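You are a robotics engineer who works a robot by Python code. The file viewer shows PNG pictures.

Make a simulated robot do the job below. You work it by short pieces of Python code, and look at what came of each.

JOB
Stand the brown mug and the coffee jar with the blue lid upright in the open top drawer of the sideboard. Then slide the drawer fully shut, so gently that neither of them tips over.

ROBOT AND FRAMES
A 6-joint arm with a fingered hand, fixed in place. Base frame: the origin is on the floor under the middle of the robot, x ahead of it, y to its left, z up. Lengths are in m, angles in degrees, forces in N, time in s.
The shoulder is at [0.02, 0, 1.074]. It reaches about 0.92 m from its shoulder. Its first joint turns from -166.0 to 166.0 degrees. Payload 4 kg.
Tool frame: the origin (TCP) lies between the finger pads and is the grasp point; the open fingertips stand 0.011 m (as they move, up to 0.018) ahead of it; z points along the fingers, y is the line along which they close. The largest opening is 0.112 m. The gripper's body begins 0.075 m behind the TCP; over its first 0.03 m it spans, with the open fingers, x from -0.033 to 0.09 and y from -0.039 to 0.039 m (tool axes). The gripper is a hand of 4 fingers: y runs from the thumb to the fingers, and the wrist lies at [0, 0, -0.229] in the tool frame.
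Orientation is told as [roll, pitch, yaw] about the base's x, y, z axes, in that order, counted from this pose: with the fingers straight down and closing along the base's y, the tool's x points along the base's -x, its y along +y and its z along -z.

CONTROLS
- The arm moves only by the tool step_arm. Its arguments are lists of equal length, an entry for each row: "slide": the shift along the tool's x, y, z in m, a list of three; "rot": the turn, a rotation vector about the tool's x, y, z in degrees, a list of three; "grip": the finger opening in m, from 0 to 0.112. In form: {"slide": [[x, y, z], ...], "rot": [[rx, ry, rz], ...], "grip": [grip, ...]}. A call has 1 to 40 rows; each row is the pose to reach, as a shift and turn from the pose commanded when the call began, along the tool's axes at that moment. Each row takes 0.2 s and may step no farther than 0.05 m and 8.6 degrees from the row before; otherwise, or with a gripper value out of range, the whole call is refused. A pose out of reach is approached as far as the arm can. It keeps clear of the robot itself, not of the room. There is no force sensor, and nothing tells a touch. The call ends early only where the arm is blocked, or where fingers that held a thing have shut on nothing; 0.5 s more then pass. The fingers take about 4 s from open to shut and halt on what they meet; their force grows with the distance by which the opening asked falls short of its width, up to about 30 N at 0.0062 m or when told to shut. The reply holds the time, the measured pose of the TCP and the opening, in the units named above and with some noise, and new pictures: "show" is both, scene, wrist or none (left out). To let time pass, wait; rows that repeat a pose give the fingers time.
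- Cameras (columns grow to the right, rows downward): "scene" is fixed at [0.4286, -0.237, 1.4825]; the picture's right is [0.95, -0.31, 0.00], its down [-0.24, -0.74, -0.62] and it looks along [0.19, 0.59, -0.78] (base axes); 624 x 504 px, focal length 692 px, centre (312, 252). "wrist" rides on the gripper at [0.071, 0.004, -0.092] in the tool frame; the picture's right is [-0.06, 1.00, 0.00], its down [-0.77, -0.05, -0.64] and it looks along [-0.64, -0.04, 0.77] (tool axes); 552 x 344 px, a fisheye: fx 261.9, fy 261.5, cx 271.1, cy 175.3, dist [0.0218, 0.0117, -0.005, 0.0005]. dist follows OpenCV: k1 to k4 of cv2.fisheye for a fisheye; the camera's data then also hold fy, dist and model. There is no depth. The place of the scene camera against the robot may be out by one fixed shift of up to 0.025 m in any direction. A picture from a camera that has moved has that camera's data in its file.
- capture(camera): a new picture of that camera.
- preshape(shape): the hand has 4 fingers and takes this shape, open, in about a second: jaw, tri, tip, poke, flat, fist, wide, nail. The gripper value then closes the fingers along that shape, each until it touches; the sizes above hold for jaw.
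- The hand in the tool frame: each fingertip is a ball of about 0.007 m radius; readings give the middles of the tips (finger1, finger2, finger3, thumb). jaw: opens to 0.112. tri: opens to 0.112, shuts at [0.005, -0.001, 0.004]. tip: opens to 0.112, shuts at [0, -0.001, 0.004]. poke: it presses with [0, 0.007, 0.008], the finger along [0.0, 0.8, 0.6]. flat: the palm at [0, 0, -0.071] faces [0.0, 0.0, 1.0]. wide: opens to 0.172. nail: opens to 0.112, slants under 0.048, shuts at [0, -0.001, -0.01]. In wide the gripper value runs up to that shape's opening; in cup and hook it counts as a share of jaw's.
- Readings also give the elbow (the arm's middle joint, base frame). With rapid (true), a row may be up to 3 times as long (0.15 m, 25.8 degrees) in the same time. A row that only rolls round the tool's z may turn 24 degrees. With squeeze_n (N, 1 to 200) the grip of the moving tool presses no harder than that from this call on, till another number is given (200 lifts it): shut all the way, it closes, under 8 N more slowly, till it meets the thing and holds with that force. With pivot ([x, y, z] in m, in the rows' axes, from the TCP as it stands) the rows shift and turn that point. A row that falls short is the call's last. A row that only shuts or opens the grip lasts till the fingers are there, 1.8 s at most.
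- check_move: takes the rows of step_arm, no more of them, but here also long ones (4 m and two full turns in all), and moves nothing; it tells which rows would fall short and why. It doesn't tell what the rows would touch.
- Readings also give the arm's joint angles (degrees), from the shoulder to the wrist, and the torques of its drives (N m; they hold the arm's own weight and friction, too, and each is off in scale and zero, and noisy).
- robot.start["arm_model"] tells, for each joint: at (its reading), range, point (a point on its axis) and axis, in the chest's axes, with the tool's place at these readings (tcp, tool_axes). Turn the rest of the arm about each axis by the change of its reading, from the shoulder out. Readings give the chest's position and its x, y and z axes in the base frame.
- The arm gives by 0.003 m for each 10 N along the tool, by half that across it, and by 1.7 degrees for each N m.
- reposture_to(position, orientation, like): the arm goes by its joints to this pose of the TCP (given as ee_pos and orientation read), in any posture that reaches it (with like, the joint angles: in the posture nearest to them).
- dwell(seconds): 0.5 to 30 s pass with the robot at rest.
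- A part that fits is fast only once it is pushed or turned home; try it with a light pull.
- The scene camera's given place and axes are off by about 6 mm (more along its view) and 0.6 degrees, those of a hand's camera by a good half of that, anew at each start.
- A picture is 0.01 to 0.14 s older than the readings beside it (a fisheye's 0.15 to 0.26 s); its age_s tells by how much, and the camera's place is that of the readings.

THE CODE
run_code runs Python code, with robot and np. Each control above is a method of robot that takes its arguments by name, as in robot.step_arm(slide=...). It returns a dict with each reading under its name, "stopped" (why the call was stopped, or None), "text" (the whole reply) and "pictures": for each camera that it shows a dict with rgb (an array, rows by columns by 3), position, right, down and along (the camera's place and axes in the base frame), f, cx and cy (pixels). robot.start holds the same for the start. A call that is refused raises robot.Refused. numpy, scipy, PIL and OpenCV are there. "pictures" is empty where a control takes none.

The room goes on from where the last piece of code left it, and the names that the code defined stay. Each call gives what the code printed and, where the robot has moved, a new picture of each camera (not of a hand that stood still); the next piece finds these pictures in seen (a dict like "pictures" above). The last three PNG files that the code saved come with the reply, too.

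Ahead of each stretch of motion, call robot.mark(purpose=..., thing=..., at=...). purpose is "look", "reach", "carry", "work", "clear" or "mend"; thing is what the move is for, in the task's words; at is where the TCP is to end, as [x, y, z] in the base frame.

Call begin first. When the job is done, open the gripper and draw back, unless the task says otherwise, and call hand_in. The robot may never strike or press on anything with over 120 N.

Request:
begin()

```text
The code runs in /workdir/runs/start0.
time: 0.0
ee_pos: [0.3324, 0.2469, 1.0845]
orientation: [-0.1, 0.0, 0.0]
finger_gap: 0.112
shape: jaw
fingertips: [[0.0187, 0.0628, 0.0047], [-0.0002, 0.0618, 0.0058], [-0.0184, 0.0618, 0.0049], [-0.0004, -0.0633, 0.0026]]
joint angles: [-38.5, 13.0, 0.0, 109.5, 0.0, 57.5, -51.5]
joint torques: [-0.07, -13.87, 0.45, -8.13, -0.06, 0.08, -0.09]
elbow: [0.1164, 0.0785, 1.4429]
chest position: [0.0007, 0.0004, 1.0734]
chest axes: [[1.0, 0.0, 0.0], [0.0, 1.0, 0.0], [0.0, 0.0, 1.0]]
at 0 s; pictures: scene, wrist
```

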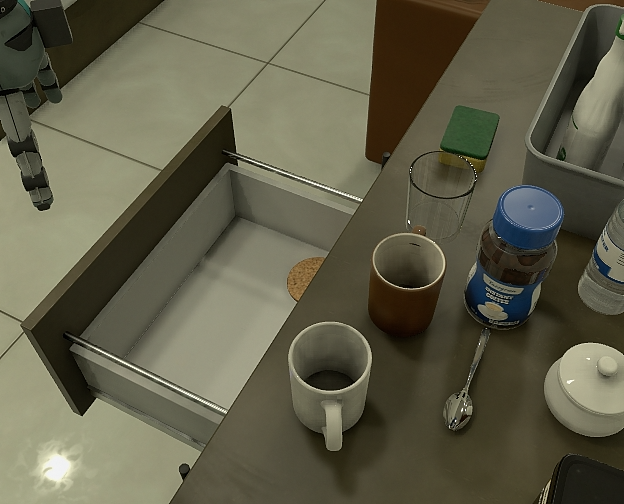

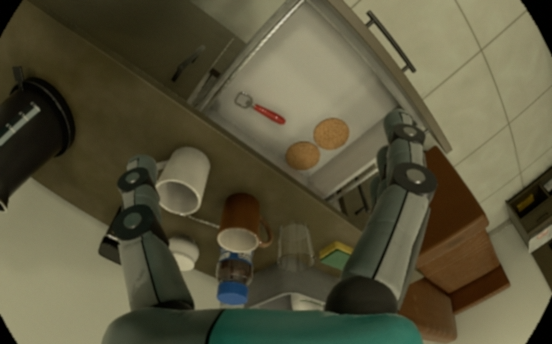

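```python
import cv2, json
from PIL import Image
s=robot.start
for k,v in s.items():
    if k!='pictures': print(k, v)
for c,p in s['pictures'].items():
    print(c,{k:v for k,v in p.items() if k!='rgb'})
def save(p,name,sc=2,crop=None):
    im=p['rgb'] if isinstance(p,dict) else p
    im=np.asarray(im).astype(np.uint8)
    if crop: im=im[crop[1]:crop[3],crop[0]:crop[2]]
    Image.fromarray(im).resize((int(im.shape[1]*sc),int(im.shape[0]*sc)),Image.LANCZOS).save(name)
save(s['pictures']['scene'],'s0.png',2.5); save(s['pictures']['wrist'],'w0.png',3)
```

```text
stopped None
text time: 0.0
ee_pos: [0.3324, 0.2469, 1.0845]
orientation: [-0.1, 0.0, 0.0]
finger_gap: 0.112
shape: jaw
fingertips: [[0.0187, 0.0628, 0.0047], [-0.0002, 0.0618, 0.0058], [-0.0184, 0.0618, 0.0049], [-0.0004, -0.0633, 0.0026]]
joint angles: [-38.5, 13.0, 0.0, 109.5, 0.0, 57.5, -51.5]
joint torques: [-0.07, -13.87, 0.45, -8.13, -0.06, 0.08, -0.09]
elbow: [0.1164, 0.0785, 1.4429]
chest position: [0.0007, 0.0004, 1.0734]
chest axes: [[1.0, 0.0, 0.0], [0.0, 1.0, 0.0], [0.0, 0.0, 1.0]]
time 0.0
ee_pos [0.3324, 0.2469, 1.0845]
orientation [-0.1, 0.0, 0.0]
finger_gap 0.112
shape jaw
fingertips [[0.0187, 0.0628, 0.0047], [-0.0002, 0.0618, 0.0058], [-0.0184, 0.0618, 0.0049], [-0.0004, -0.0633, 0.0026]]
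joint angles [-38.5, 13.0, 0.0, 109.5, 0.0, 57.5, -51.5]
joint torques [-0.07, -13.87, 0.45, -8.13, -0.06, 0.08, -0.09]
elbow [0.1164, 0.0785, 1.4429]
chest position [0.0007, 0.0004, 1.0734]
chest axes [[1.0, 0.0, 0.0], [0.0, 1.0, 0.0], [0.0, 0.0, 1.0]]
arm_model {'at': [-38.47, 12.99, 0.0, 109.47, -0.01, 57.53, -51.53], 'range': [[-164.0, 164.0], [-84.0, 118.0], [0.0, 0.0], [2.0, 147.0], [-84.0, 84.0], [-115.0, 115.0], [-172.0, 172.0]], 'point': [[0.02, 0.0, -0.1647], [0.02, 0.0, 0.0], [0.0405, 0.0163, 0.1136], [0.1168, 0.0769, 0.3701], [0.2804, 0.2069, 0.2814], [0.3317, 0.2476, 0.2397], [0.3317, 0.2477, 0.1697]], 'axis': [[0.0, 0.0, -1.0], [-0.6221, 0.7829, 0.0], [0.0, 0.0, 0.0], [-0.6221, 0.7829, 0.0], [-0.4203, -0.3339, -0.8437], [-0.6222, 0.7829, 0.0001], [0.0, 0.0001, -1.0]], 'slides': [False, False, False, False, False, False, False], 'tcp': [0.3317, 0.2477, 0.011], 'tool_axes': [[-1.0, 0.0, 0.0], [0.0, 1.0, 0.0001], [0.0, 0.0001, -1.0]]}
scene {'position': array([ 0.4286, -0.237 ,  1.4825]), 'right': array([ 0.9504, -0.3111,  0.    ]), 'down': array([-0.2432, -0.7429, -0.6236]), 'along': array([ 0.194 ,  0.5927, -0.7817]), 'f': 692.4, 'cx': 312.0, 'cy': 252.0, 'age_s': 0.102}
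wrist {'position': array([0.2607, 0.2523, 1.1768]), 'right': array([6.31e-02, 9.98e-01, 4.00e-04]), 'down': array([ 0.7646, -0.0486,  0.6426]), 'along': array([ 0.6414, -0.0403, -0.7662]), 'f': 261.9, 'cx': 271.1, 'cy': 175.3, 'fy': 261.5, 'dist': array([ 0.0218,  0.0117, -0.005 ,  0.0005]), 'model': 'fisheye', 'age_s': 0.163}
at 0 s; pictures: s0.png, w0.png
```

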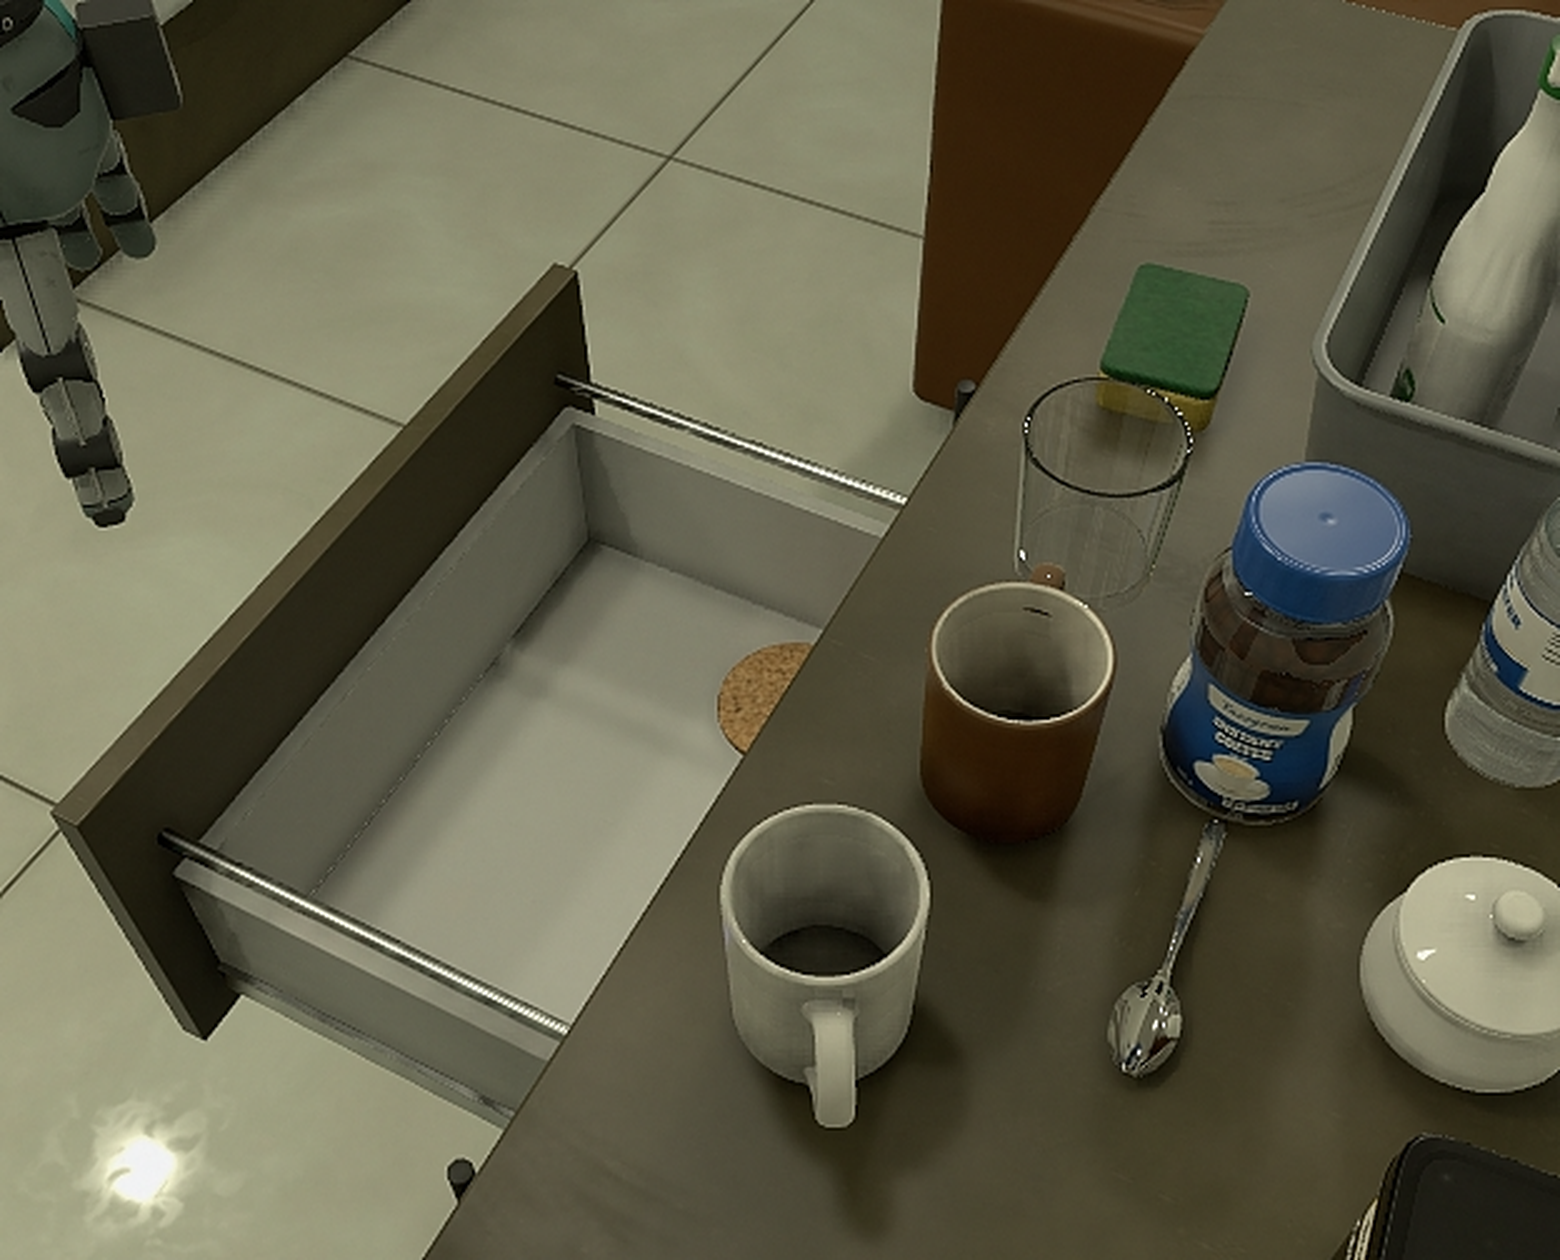

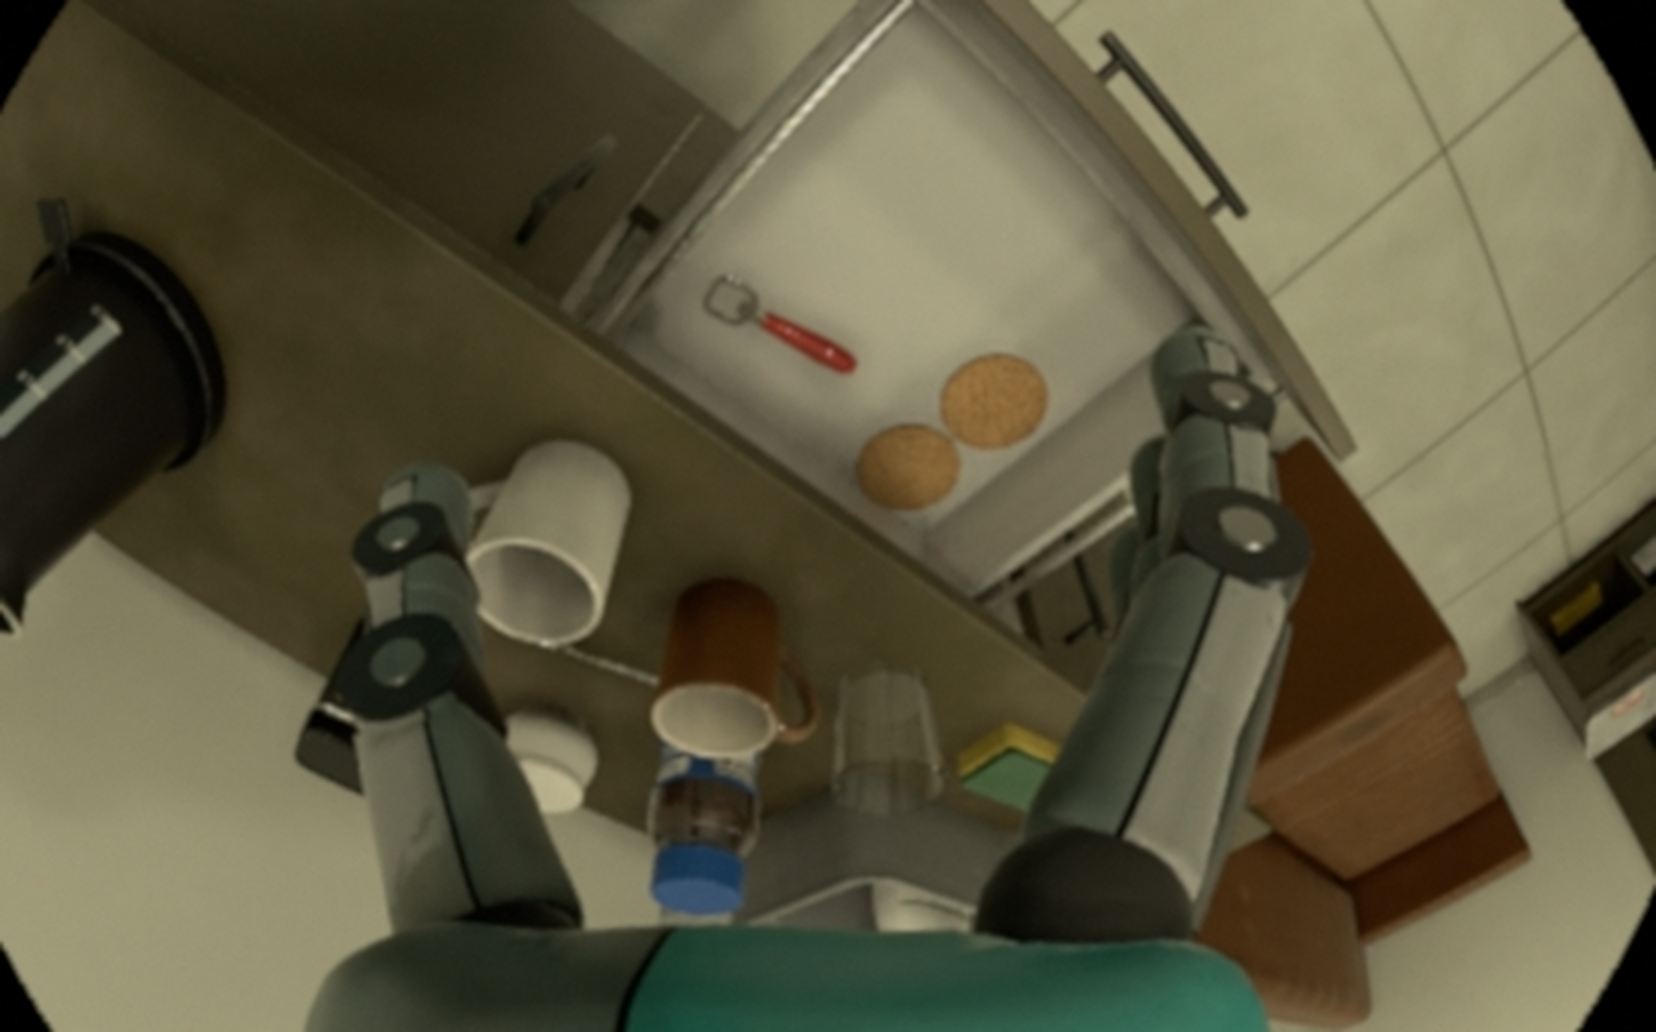

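```python
def ray(p,u,v):
    if p.get('model')=='fisheye':
        x=(u-p['cx'])/p['f']; y=(v-p['cy'])/p['fy']
        td=np.hypot(x,y); k=p['dist']; th=td
        for _ in range(20):
            f=th*(1+k[0]*th**2+k[1]*th**4+k[2]*th**6+k[3]*th**8)-td
            df=1+3*k[0]*th**2+5*k[1]*th**4+7*k[2]*th**6+9*k[3]*th**8
            th-=f/df
        sc=np.sin(th)/max(td,1e-9)
        d=np.array([x*sc,y*sc,np.cos(th)])
    else:
        d=np.array([(u-p['cx'])/p['f'],(v-p['cy'])/p['f'],1.0])
    R=np.stack([p['right'],p['down'],p['along']],1)
    w=R@d
    return np.array(p['position'],float), w/np.linalg.norm(w)
def proj(p,X):
    X=np.atleast_2d(np.array(X,float))
    R=np.stack([p['right'],p['down'],p['along']],1)
    d=np.linalg.solve(R,(X-np.array(p['position'])).T).T
    if p.get('model')=='fisheye':
        r=np.hypot(d[:,0],d[:,1]); th=np.arctan2(r,d[:,2]); k=p['dist']
        td=th*(1+k[0]*th**2+k[1]*th**4+k[2]*th**6+k[3]*th**8)
        return np.stack([p['cx']+p['f']*td*d[:,0]/np.maximum(r,1e-9),p['cy']+p['fy']*td*d[:,1]/np.maximum(r,1e-9)],1)
    return np.stack([p['cx']+p['f']*d[:,0]/d[:,2],p['cy']+p['f']*d[:,1]/d[:,2]],1)
def tri(*rs):
    A=np.zeros((3,3));b=np.zeros(3)
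    for o,d in rs:
        M=np.eye(3)-np.outer(d,d);A+=M;b+=M@o
    X=np.linalg.solve(A,b)
    return X,[float(np.linalg.norm(np.cross(X-o,d))) for o,d in rs]
def onz(p,u,v,z):
    o,d=ray(p,u,v); return o+d*(z-o[2])/d[2]
def avg(cam,n=6):
    ims=[];ps=[]
    for i in range(n):
        r=robot.capture(camera=cam); p=r['pictures'][cam]; ims.append(np.asarray(p['rgb'],float)); ps.append(p)
    q=dict(ps[-1]); q['rgb']=np.mean(ims,0)
    for k in ['position','right','down','along']: q[k]=np.mean([p[k] for p in ps],0)
    return q
S0=avg('scene'); W0=avg('wrist')
np.set_printoptions(precision=4,suppress=True)
def up(u,sc): return (u+0.5)/sc-0.5
pairs={'lid':((1327,517),(698,893)),'brown':((1022,653),(714,720)),'white':((825,893),(535,592)),'frontcorner':((565,265),(1350,452)),'sponge':((1100,367),(1010,748)),'sugar':((1520,910),(555,800))}
for k,(a,b) in pairs.items():
    print(k,tri(ray(S0,up(a[0],2.5),up(a[1],2.5)),ray(W0,up(b[0],3),up(b[1],3))))
print(W0['position'],W0['along'])
def enh(p,g=0.6): return (np.clip(np.asarray(p['rgb'],float)/255,0,1)**g*255)
save(enh(S0),'s1.png',5,(340,130,600,350)); save(enh(W0),'w1.png',5,(140,130,400,320)); save(enh(W0),'w2.png',5,(170,0,470,220))
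```

```text
lid (array([0.7845, 0.1415, 0.9557]), [0.0073537317966593544, 0.007353731796659364])
brown (array([0.6685, 0.1659, 0.8846]), [0.005951388689999583, 0.005951388689999443])
white (array([0.5487, 0.0823, 0.8834]), [0.004769204909505113, 0.0047692049095051925])
frontcorner (array([0.5694, 0.6423, 0.7538]), [0.0031509852121017227, 0.003150985212101826])
sponge (array([0.8179, 0.3843, 0.8179]), [0.004988674548353356, 0.004988674548353631])
sugar (array([0.8217, 0.0004, 0.8562]), [0.005071877573967905, 0.005071877573968019])
[0.2607 0.2523 1.1768] [ 0.6414 -0.0403 -0.7662]
at 0 s; pictures: s1.png, w1.png, w2.png
```

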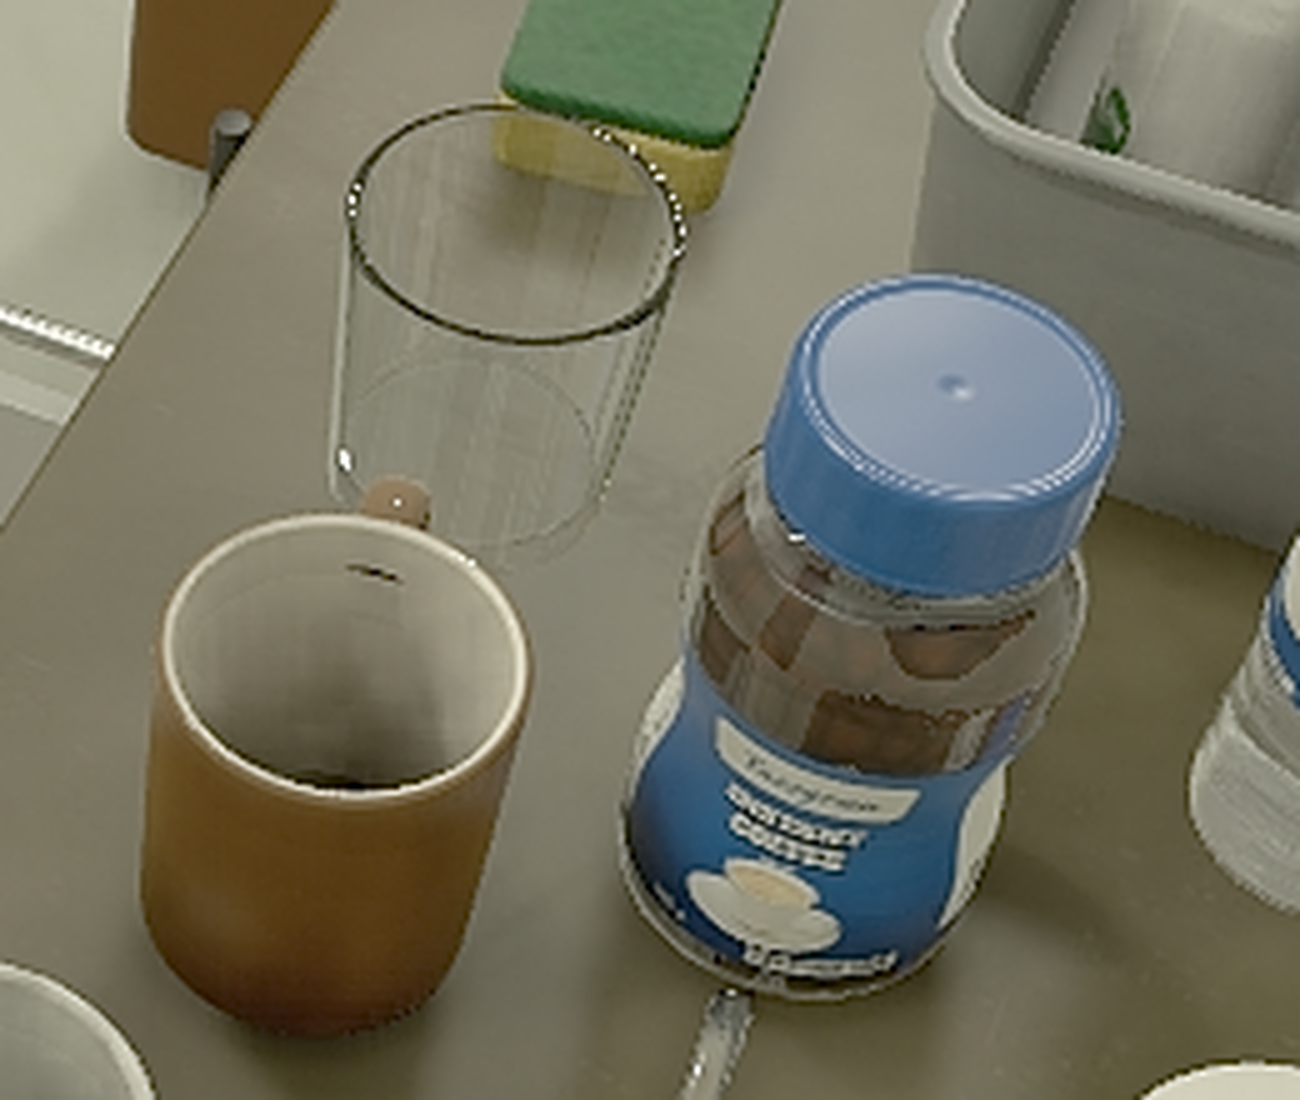

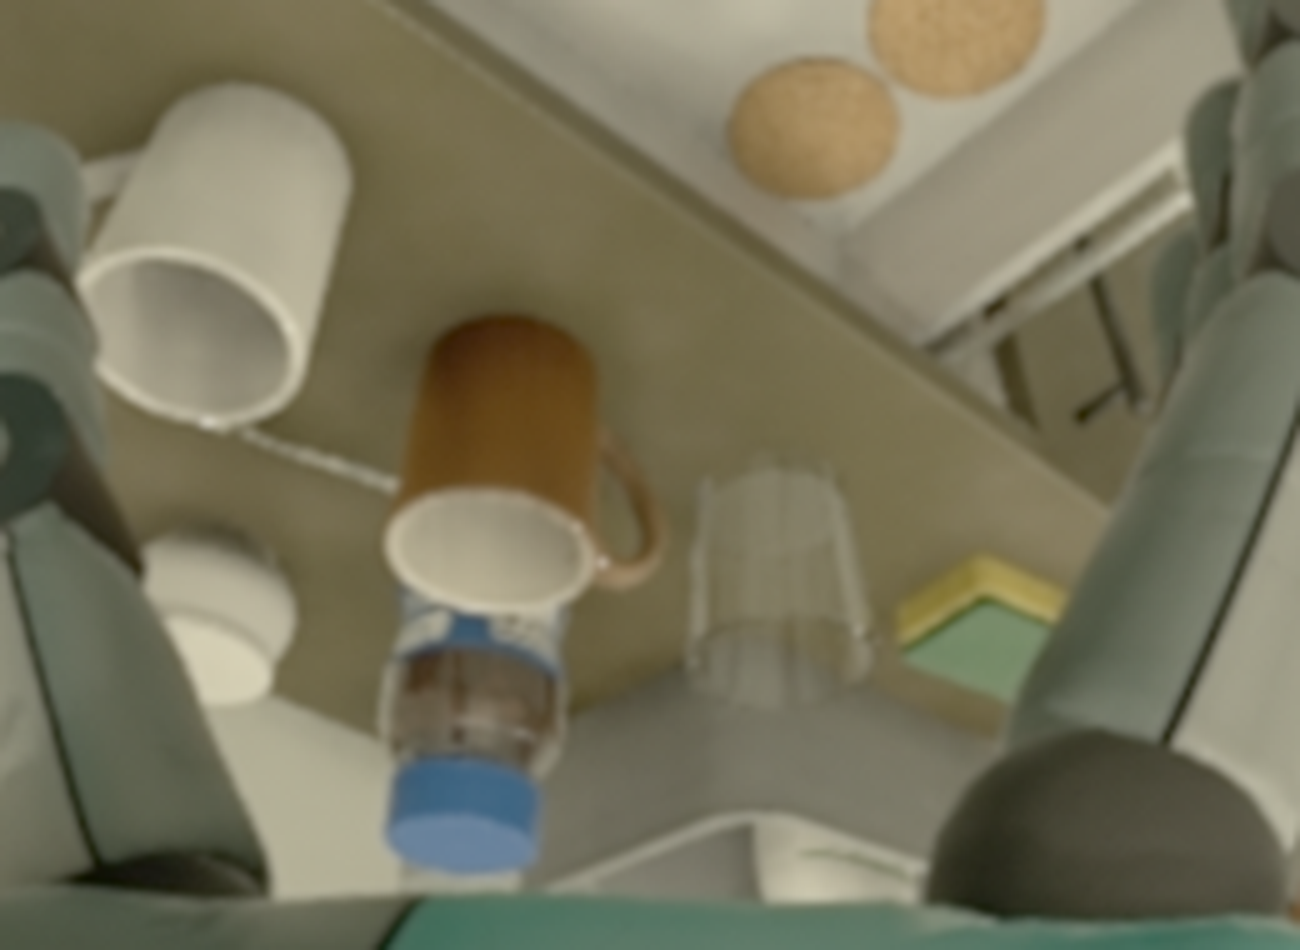

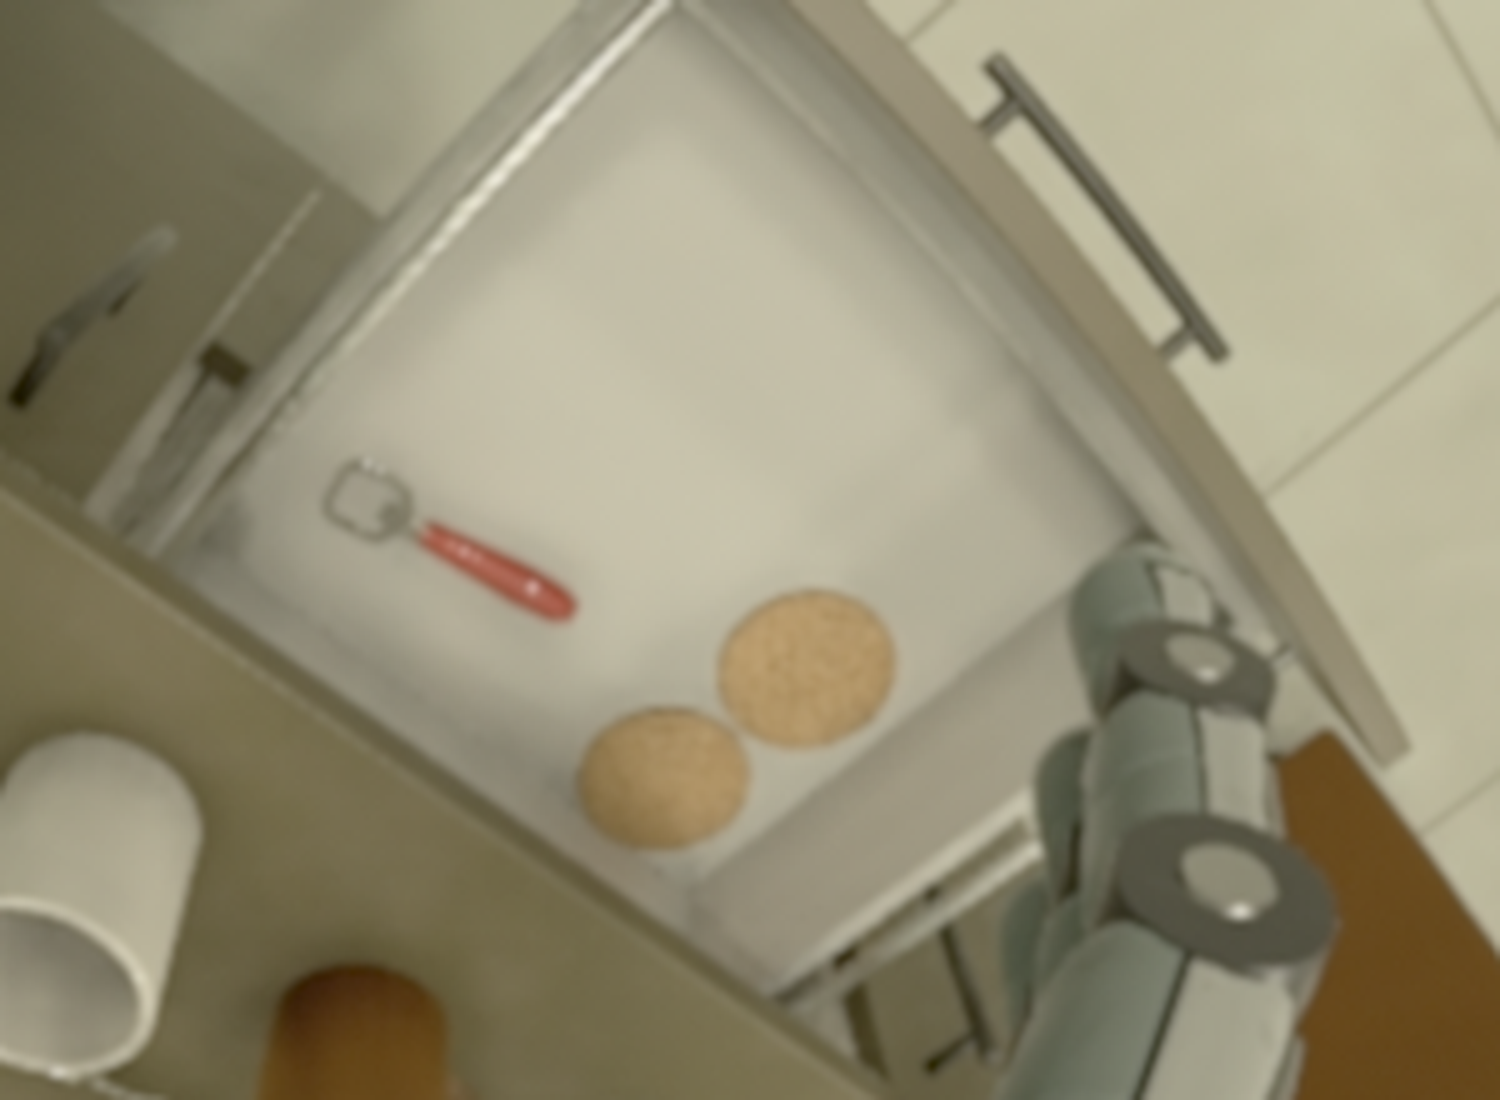

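```python
from scipy.spatial.transform import Rotation as Rot
R0=np.diag([-1.,1,-1])
def ori2R(o): return Rot.from_euler('xyz',o,degrees=True).as_matrix()@R0
def R2ori(R): return Rot.from_matrix(R@R0.T).as_euler('xyz',degrees=True)
P=np.array([0.3317,0.2477,1.085]); R=ori2R([0,0,0])
tips=np.array([[0.019, 0.063, 0.004], [0, 0.063, 0.004], [-0.019, 0.063, 0.004], [0, -0.064, 0.003]])
print(proj(S0,P+tips@R.T)); print(proj(W0,P+tips@R.T))
def S(u,v): return ray(S0,up(u,2.5),up(v,2.5))
def W(u,v): return ray(W0,up(u,3),up(v,3))
def hit(r,z): o,d=r; return o+d*(z-o[2])/d[2]
print('floor corner',tri(S(592,540),W(1195,315)))
print('spoon handle end',tri(S(1220,822),W(660,682)))
for z in (0.78,0.79,0.80):
    print(z,'edge S',hit(S(1225,0),z),hit(S(425,1258),z),'edge W',hit(W(240,118),z),hit(W(1080,697),z))
for z in (0.754,0.77):
    print(z,'front S',hit(S(557,263),z),hit(S(575,268),z),hit(S(52,813),z),hit(S(76,821),z),'W',hit(W(1030,0),z),hit(W(1355,447),z))
for z in (0.54,0.56,0.58):
    print(z,'floor S',hit(S(592,540),z),hit(S(316,893),z),'coaster left',hit(S(717,705),z),'W coasters',hit(W(994,401),z),hit(W(908,467),z),hit(W(941,401),z),hit(W(1047,401),z),'opener',hit(W(705,290),z),hit(W(856,366),z))
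save(enh(S0),'s1.png',6,(0,0,150,230))
```

```text
[[ -3.3205 107.7614]
 [ 18.7309 103.4565]
 [ 40.5216  99.2025]
 [ 28.0245 202.0571]]
[[409.7403 119.8595]
 [400.914  154.4003]
 [392.3731 183.659 ]
 [142.8788 168.7008]]
floor corner (array([0.5548, 0.5873, 0.5514]), [0.002900475230422574, 0.0029004752304229056])
spoon handle end (array([0.7496, 0.104 , 0.7923]), [0.011395781220105164, 0.011395781220105032])
0.78 edge S [1.0957 0.7558 0.78  ] [0.3662 0.0331 0.78  ] edge W [ 0.275  -0.0694  0.78  ] [0.7979 0.4471 0.78  ]
0.79 edge S [1.0862 0.7416 0.79  ] [0.3671 0.0293 0.79  ] edge W [ 0.2746 -0.0613  0.79  ] [0.7844 0.4422 0.79  ]
0.8 edge S [1.0767 0.7275 0.8   ] [0.368  0.0254 0.8   ] edge W [ 0.2743 -0.0532  0.8   ] [0.7708 0.4373 0.8   ]
0.754 front S [0.5664 0.6503 0.754 ] [0.5763 0.6418 0.754 ] [0.2294 0.3179 0.754 ] [0.2404 0.3094 0.754 ] W [0.2761 0.3601 0.754 ] [0.562  0.6413 0.754 ]
0.77 front S [0.5634 0.6308 0.77  ] [0.5731 0.6225 0.77  ] [0.2338 0.3057 0.77  ] [0.2445 0.2974 0.77  ] W [0.2755 0.356  0.77  ] [0.5506 0.6266 0.77  ]
0.54 floor S [0.5584 0.6005 0.54  ] [0.3232 0.3693 0.54  ] coaster left [0.6018 0.4302 0.54  ] W coasters [0.6481 0.3996 0.54  ] [0.7216 0.3173 0.54  ] [0.646  0.3482 0.54  ] [0.6499 0.4523 0.54  ] opener [0.5195 0.1411 0.54  ] [0.6045 0.269  0.54  ]
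0.56 floor S [0.5556 0.5827 0.56  ] [0.3254 0.3565 0.56  ] coaster left [0.5981 0.416  0.56  ] W coasters [0.636 0.395 0.56 ] [0.7071 0.3152 0.56  ] [0.6339 0.3452 0.56  ] [0.6377 0.446  0.56  ] opener [0.5114 0.1446 0.56  ] [0.5937 0.2684 0.56  ]
0.58 floor S [0.5528 0.565  0.58  ] [0.3276 0.3436 0.58  ] coaster left [0.5944 0.4019 0.58  ] W coasters [0.6238 0.3903 0.58  ] [0.6926 0.3132 0.58  ] [0.6218 0.3422 0.58  ] [0.6255 0.4398 0.58  ] opener [0.5033 0.1481 0.58  ] [0.5829 0.2679 0.58  ]
at 0 s; pictures: s1.png
```

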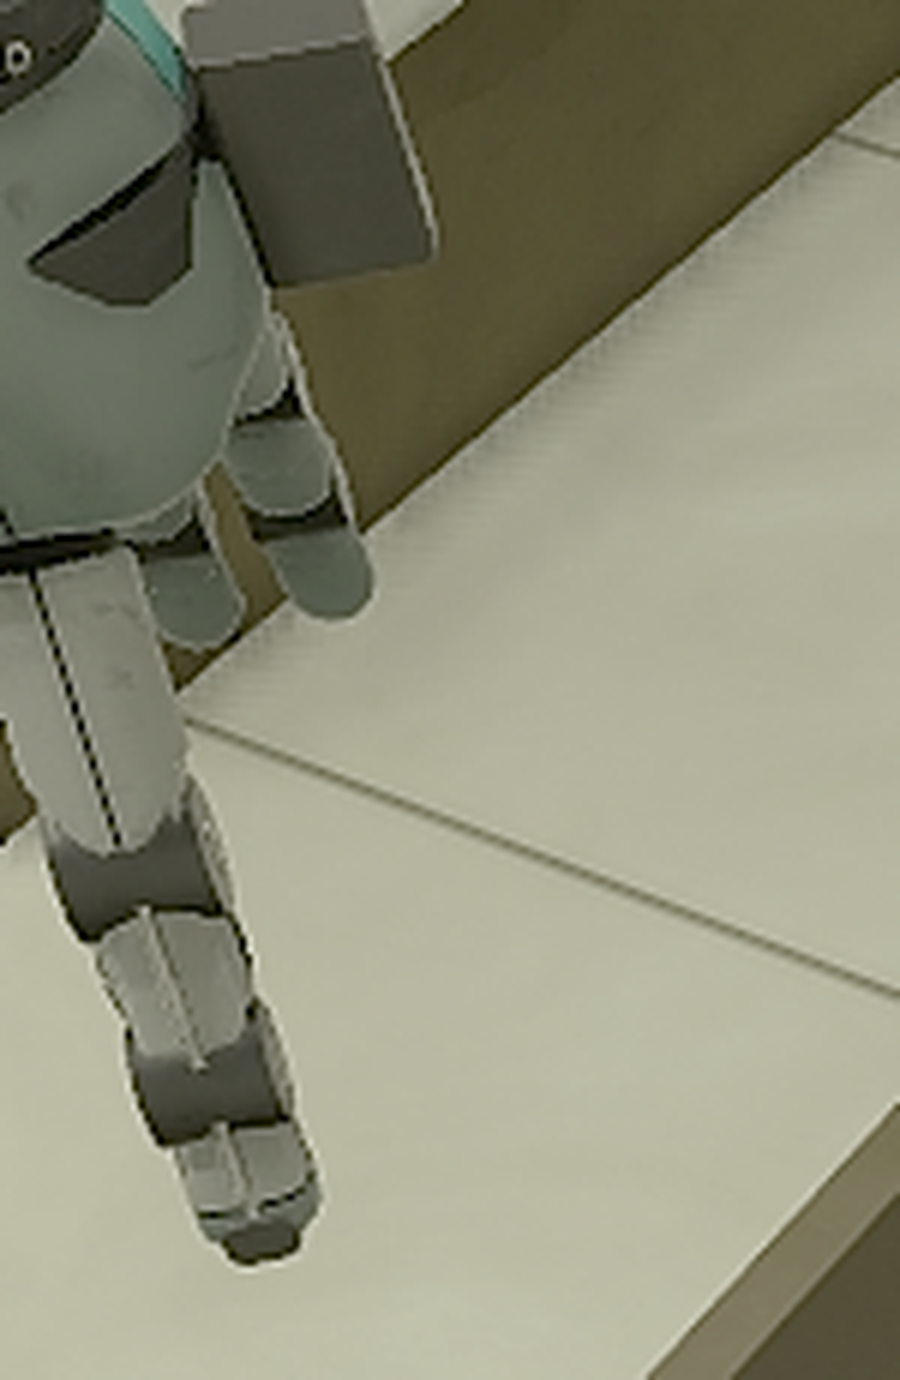

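```python
save(enh(S0),'s1.png',6,(180,90,400,310)); save(enh(S0),'s2.png',6,(10,290,250,490)); save(enh(S0),'s3.png',6,(270,300,500,470))
```

```text
at 0 s; pictures: s1.png, s2.png, s3.png
```

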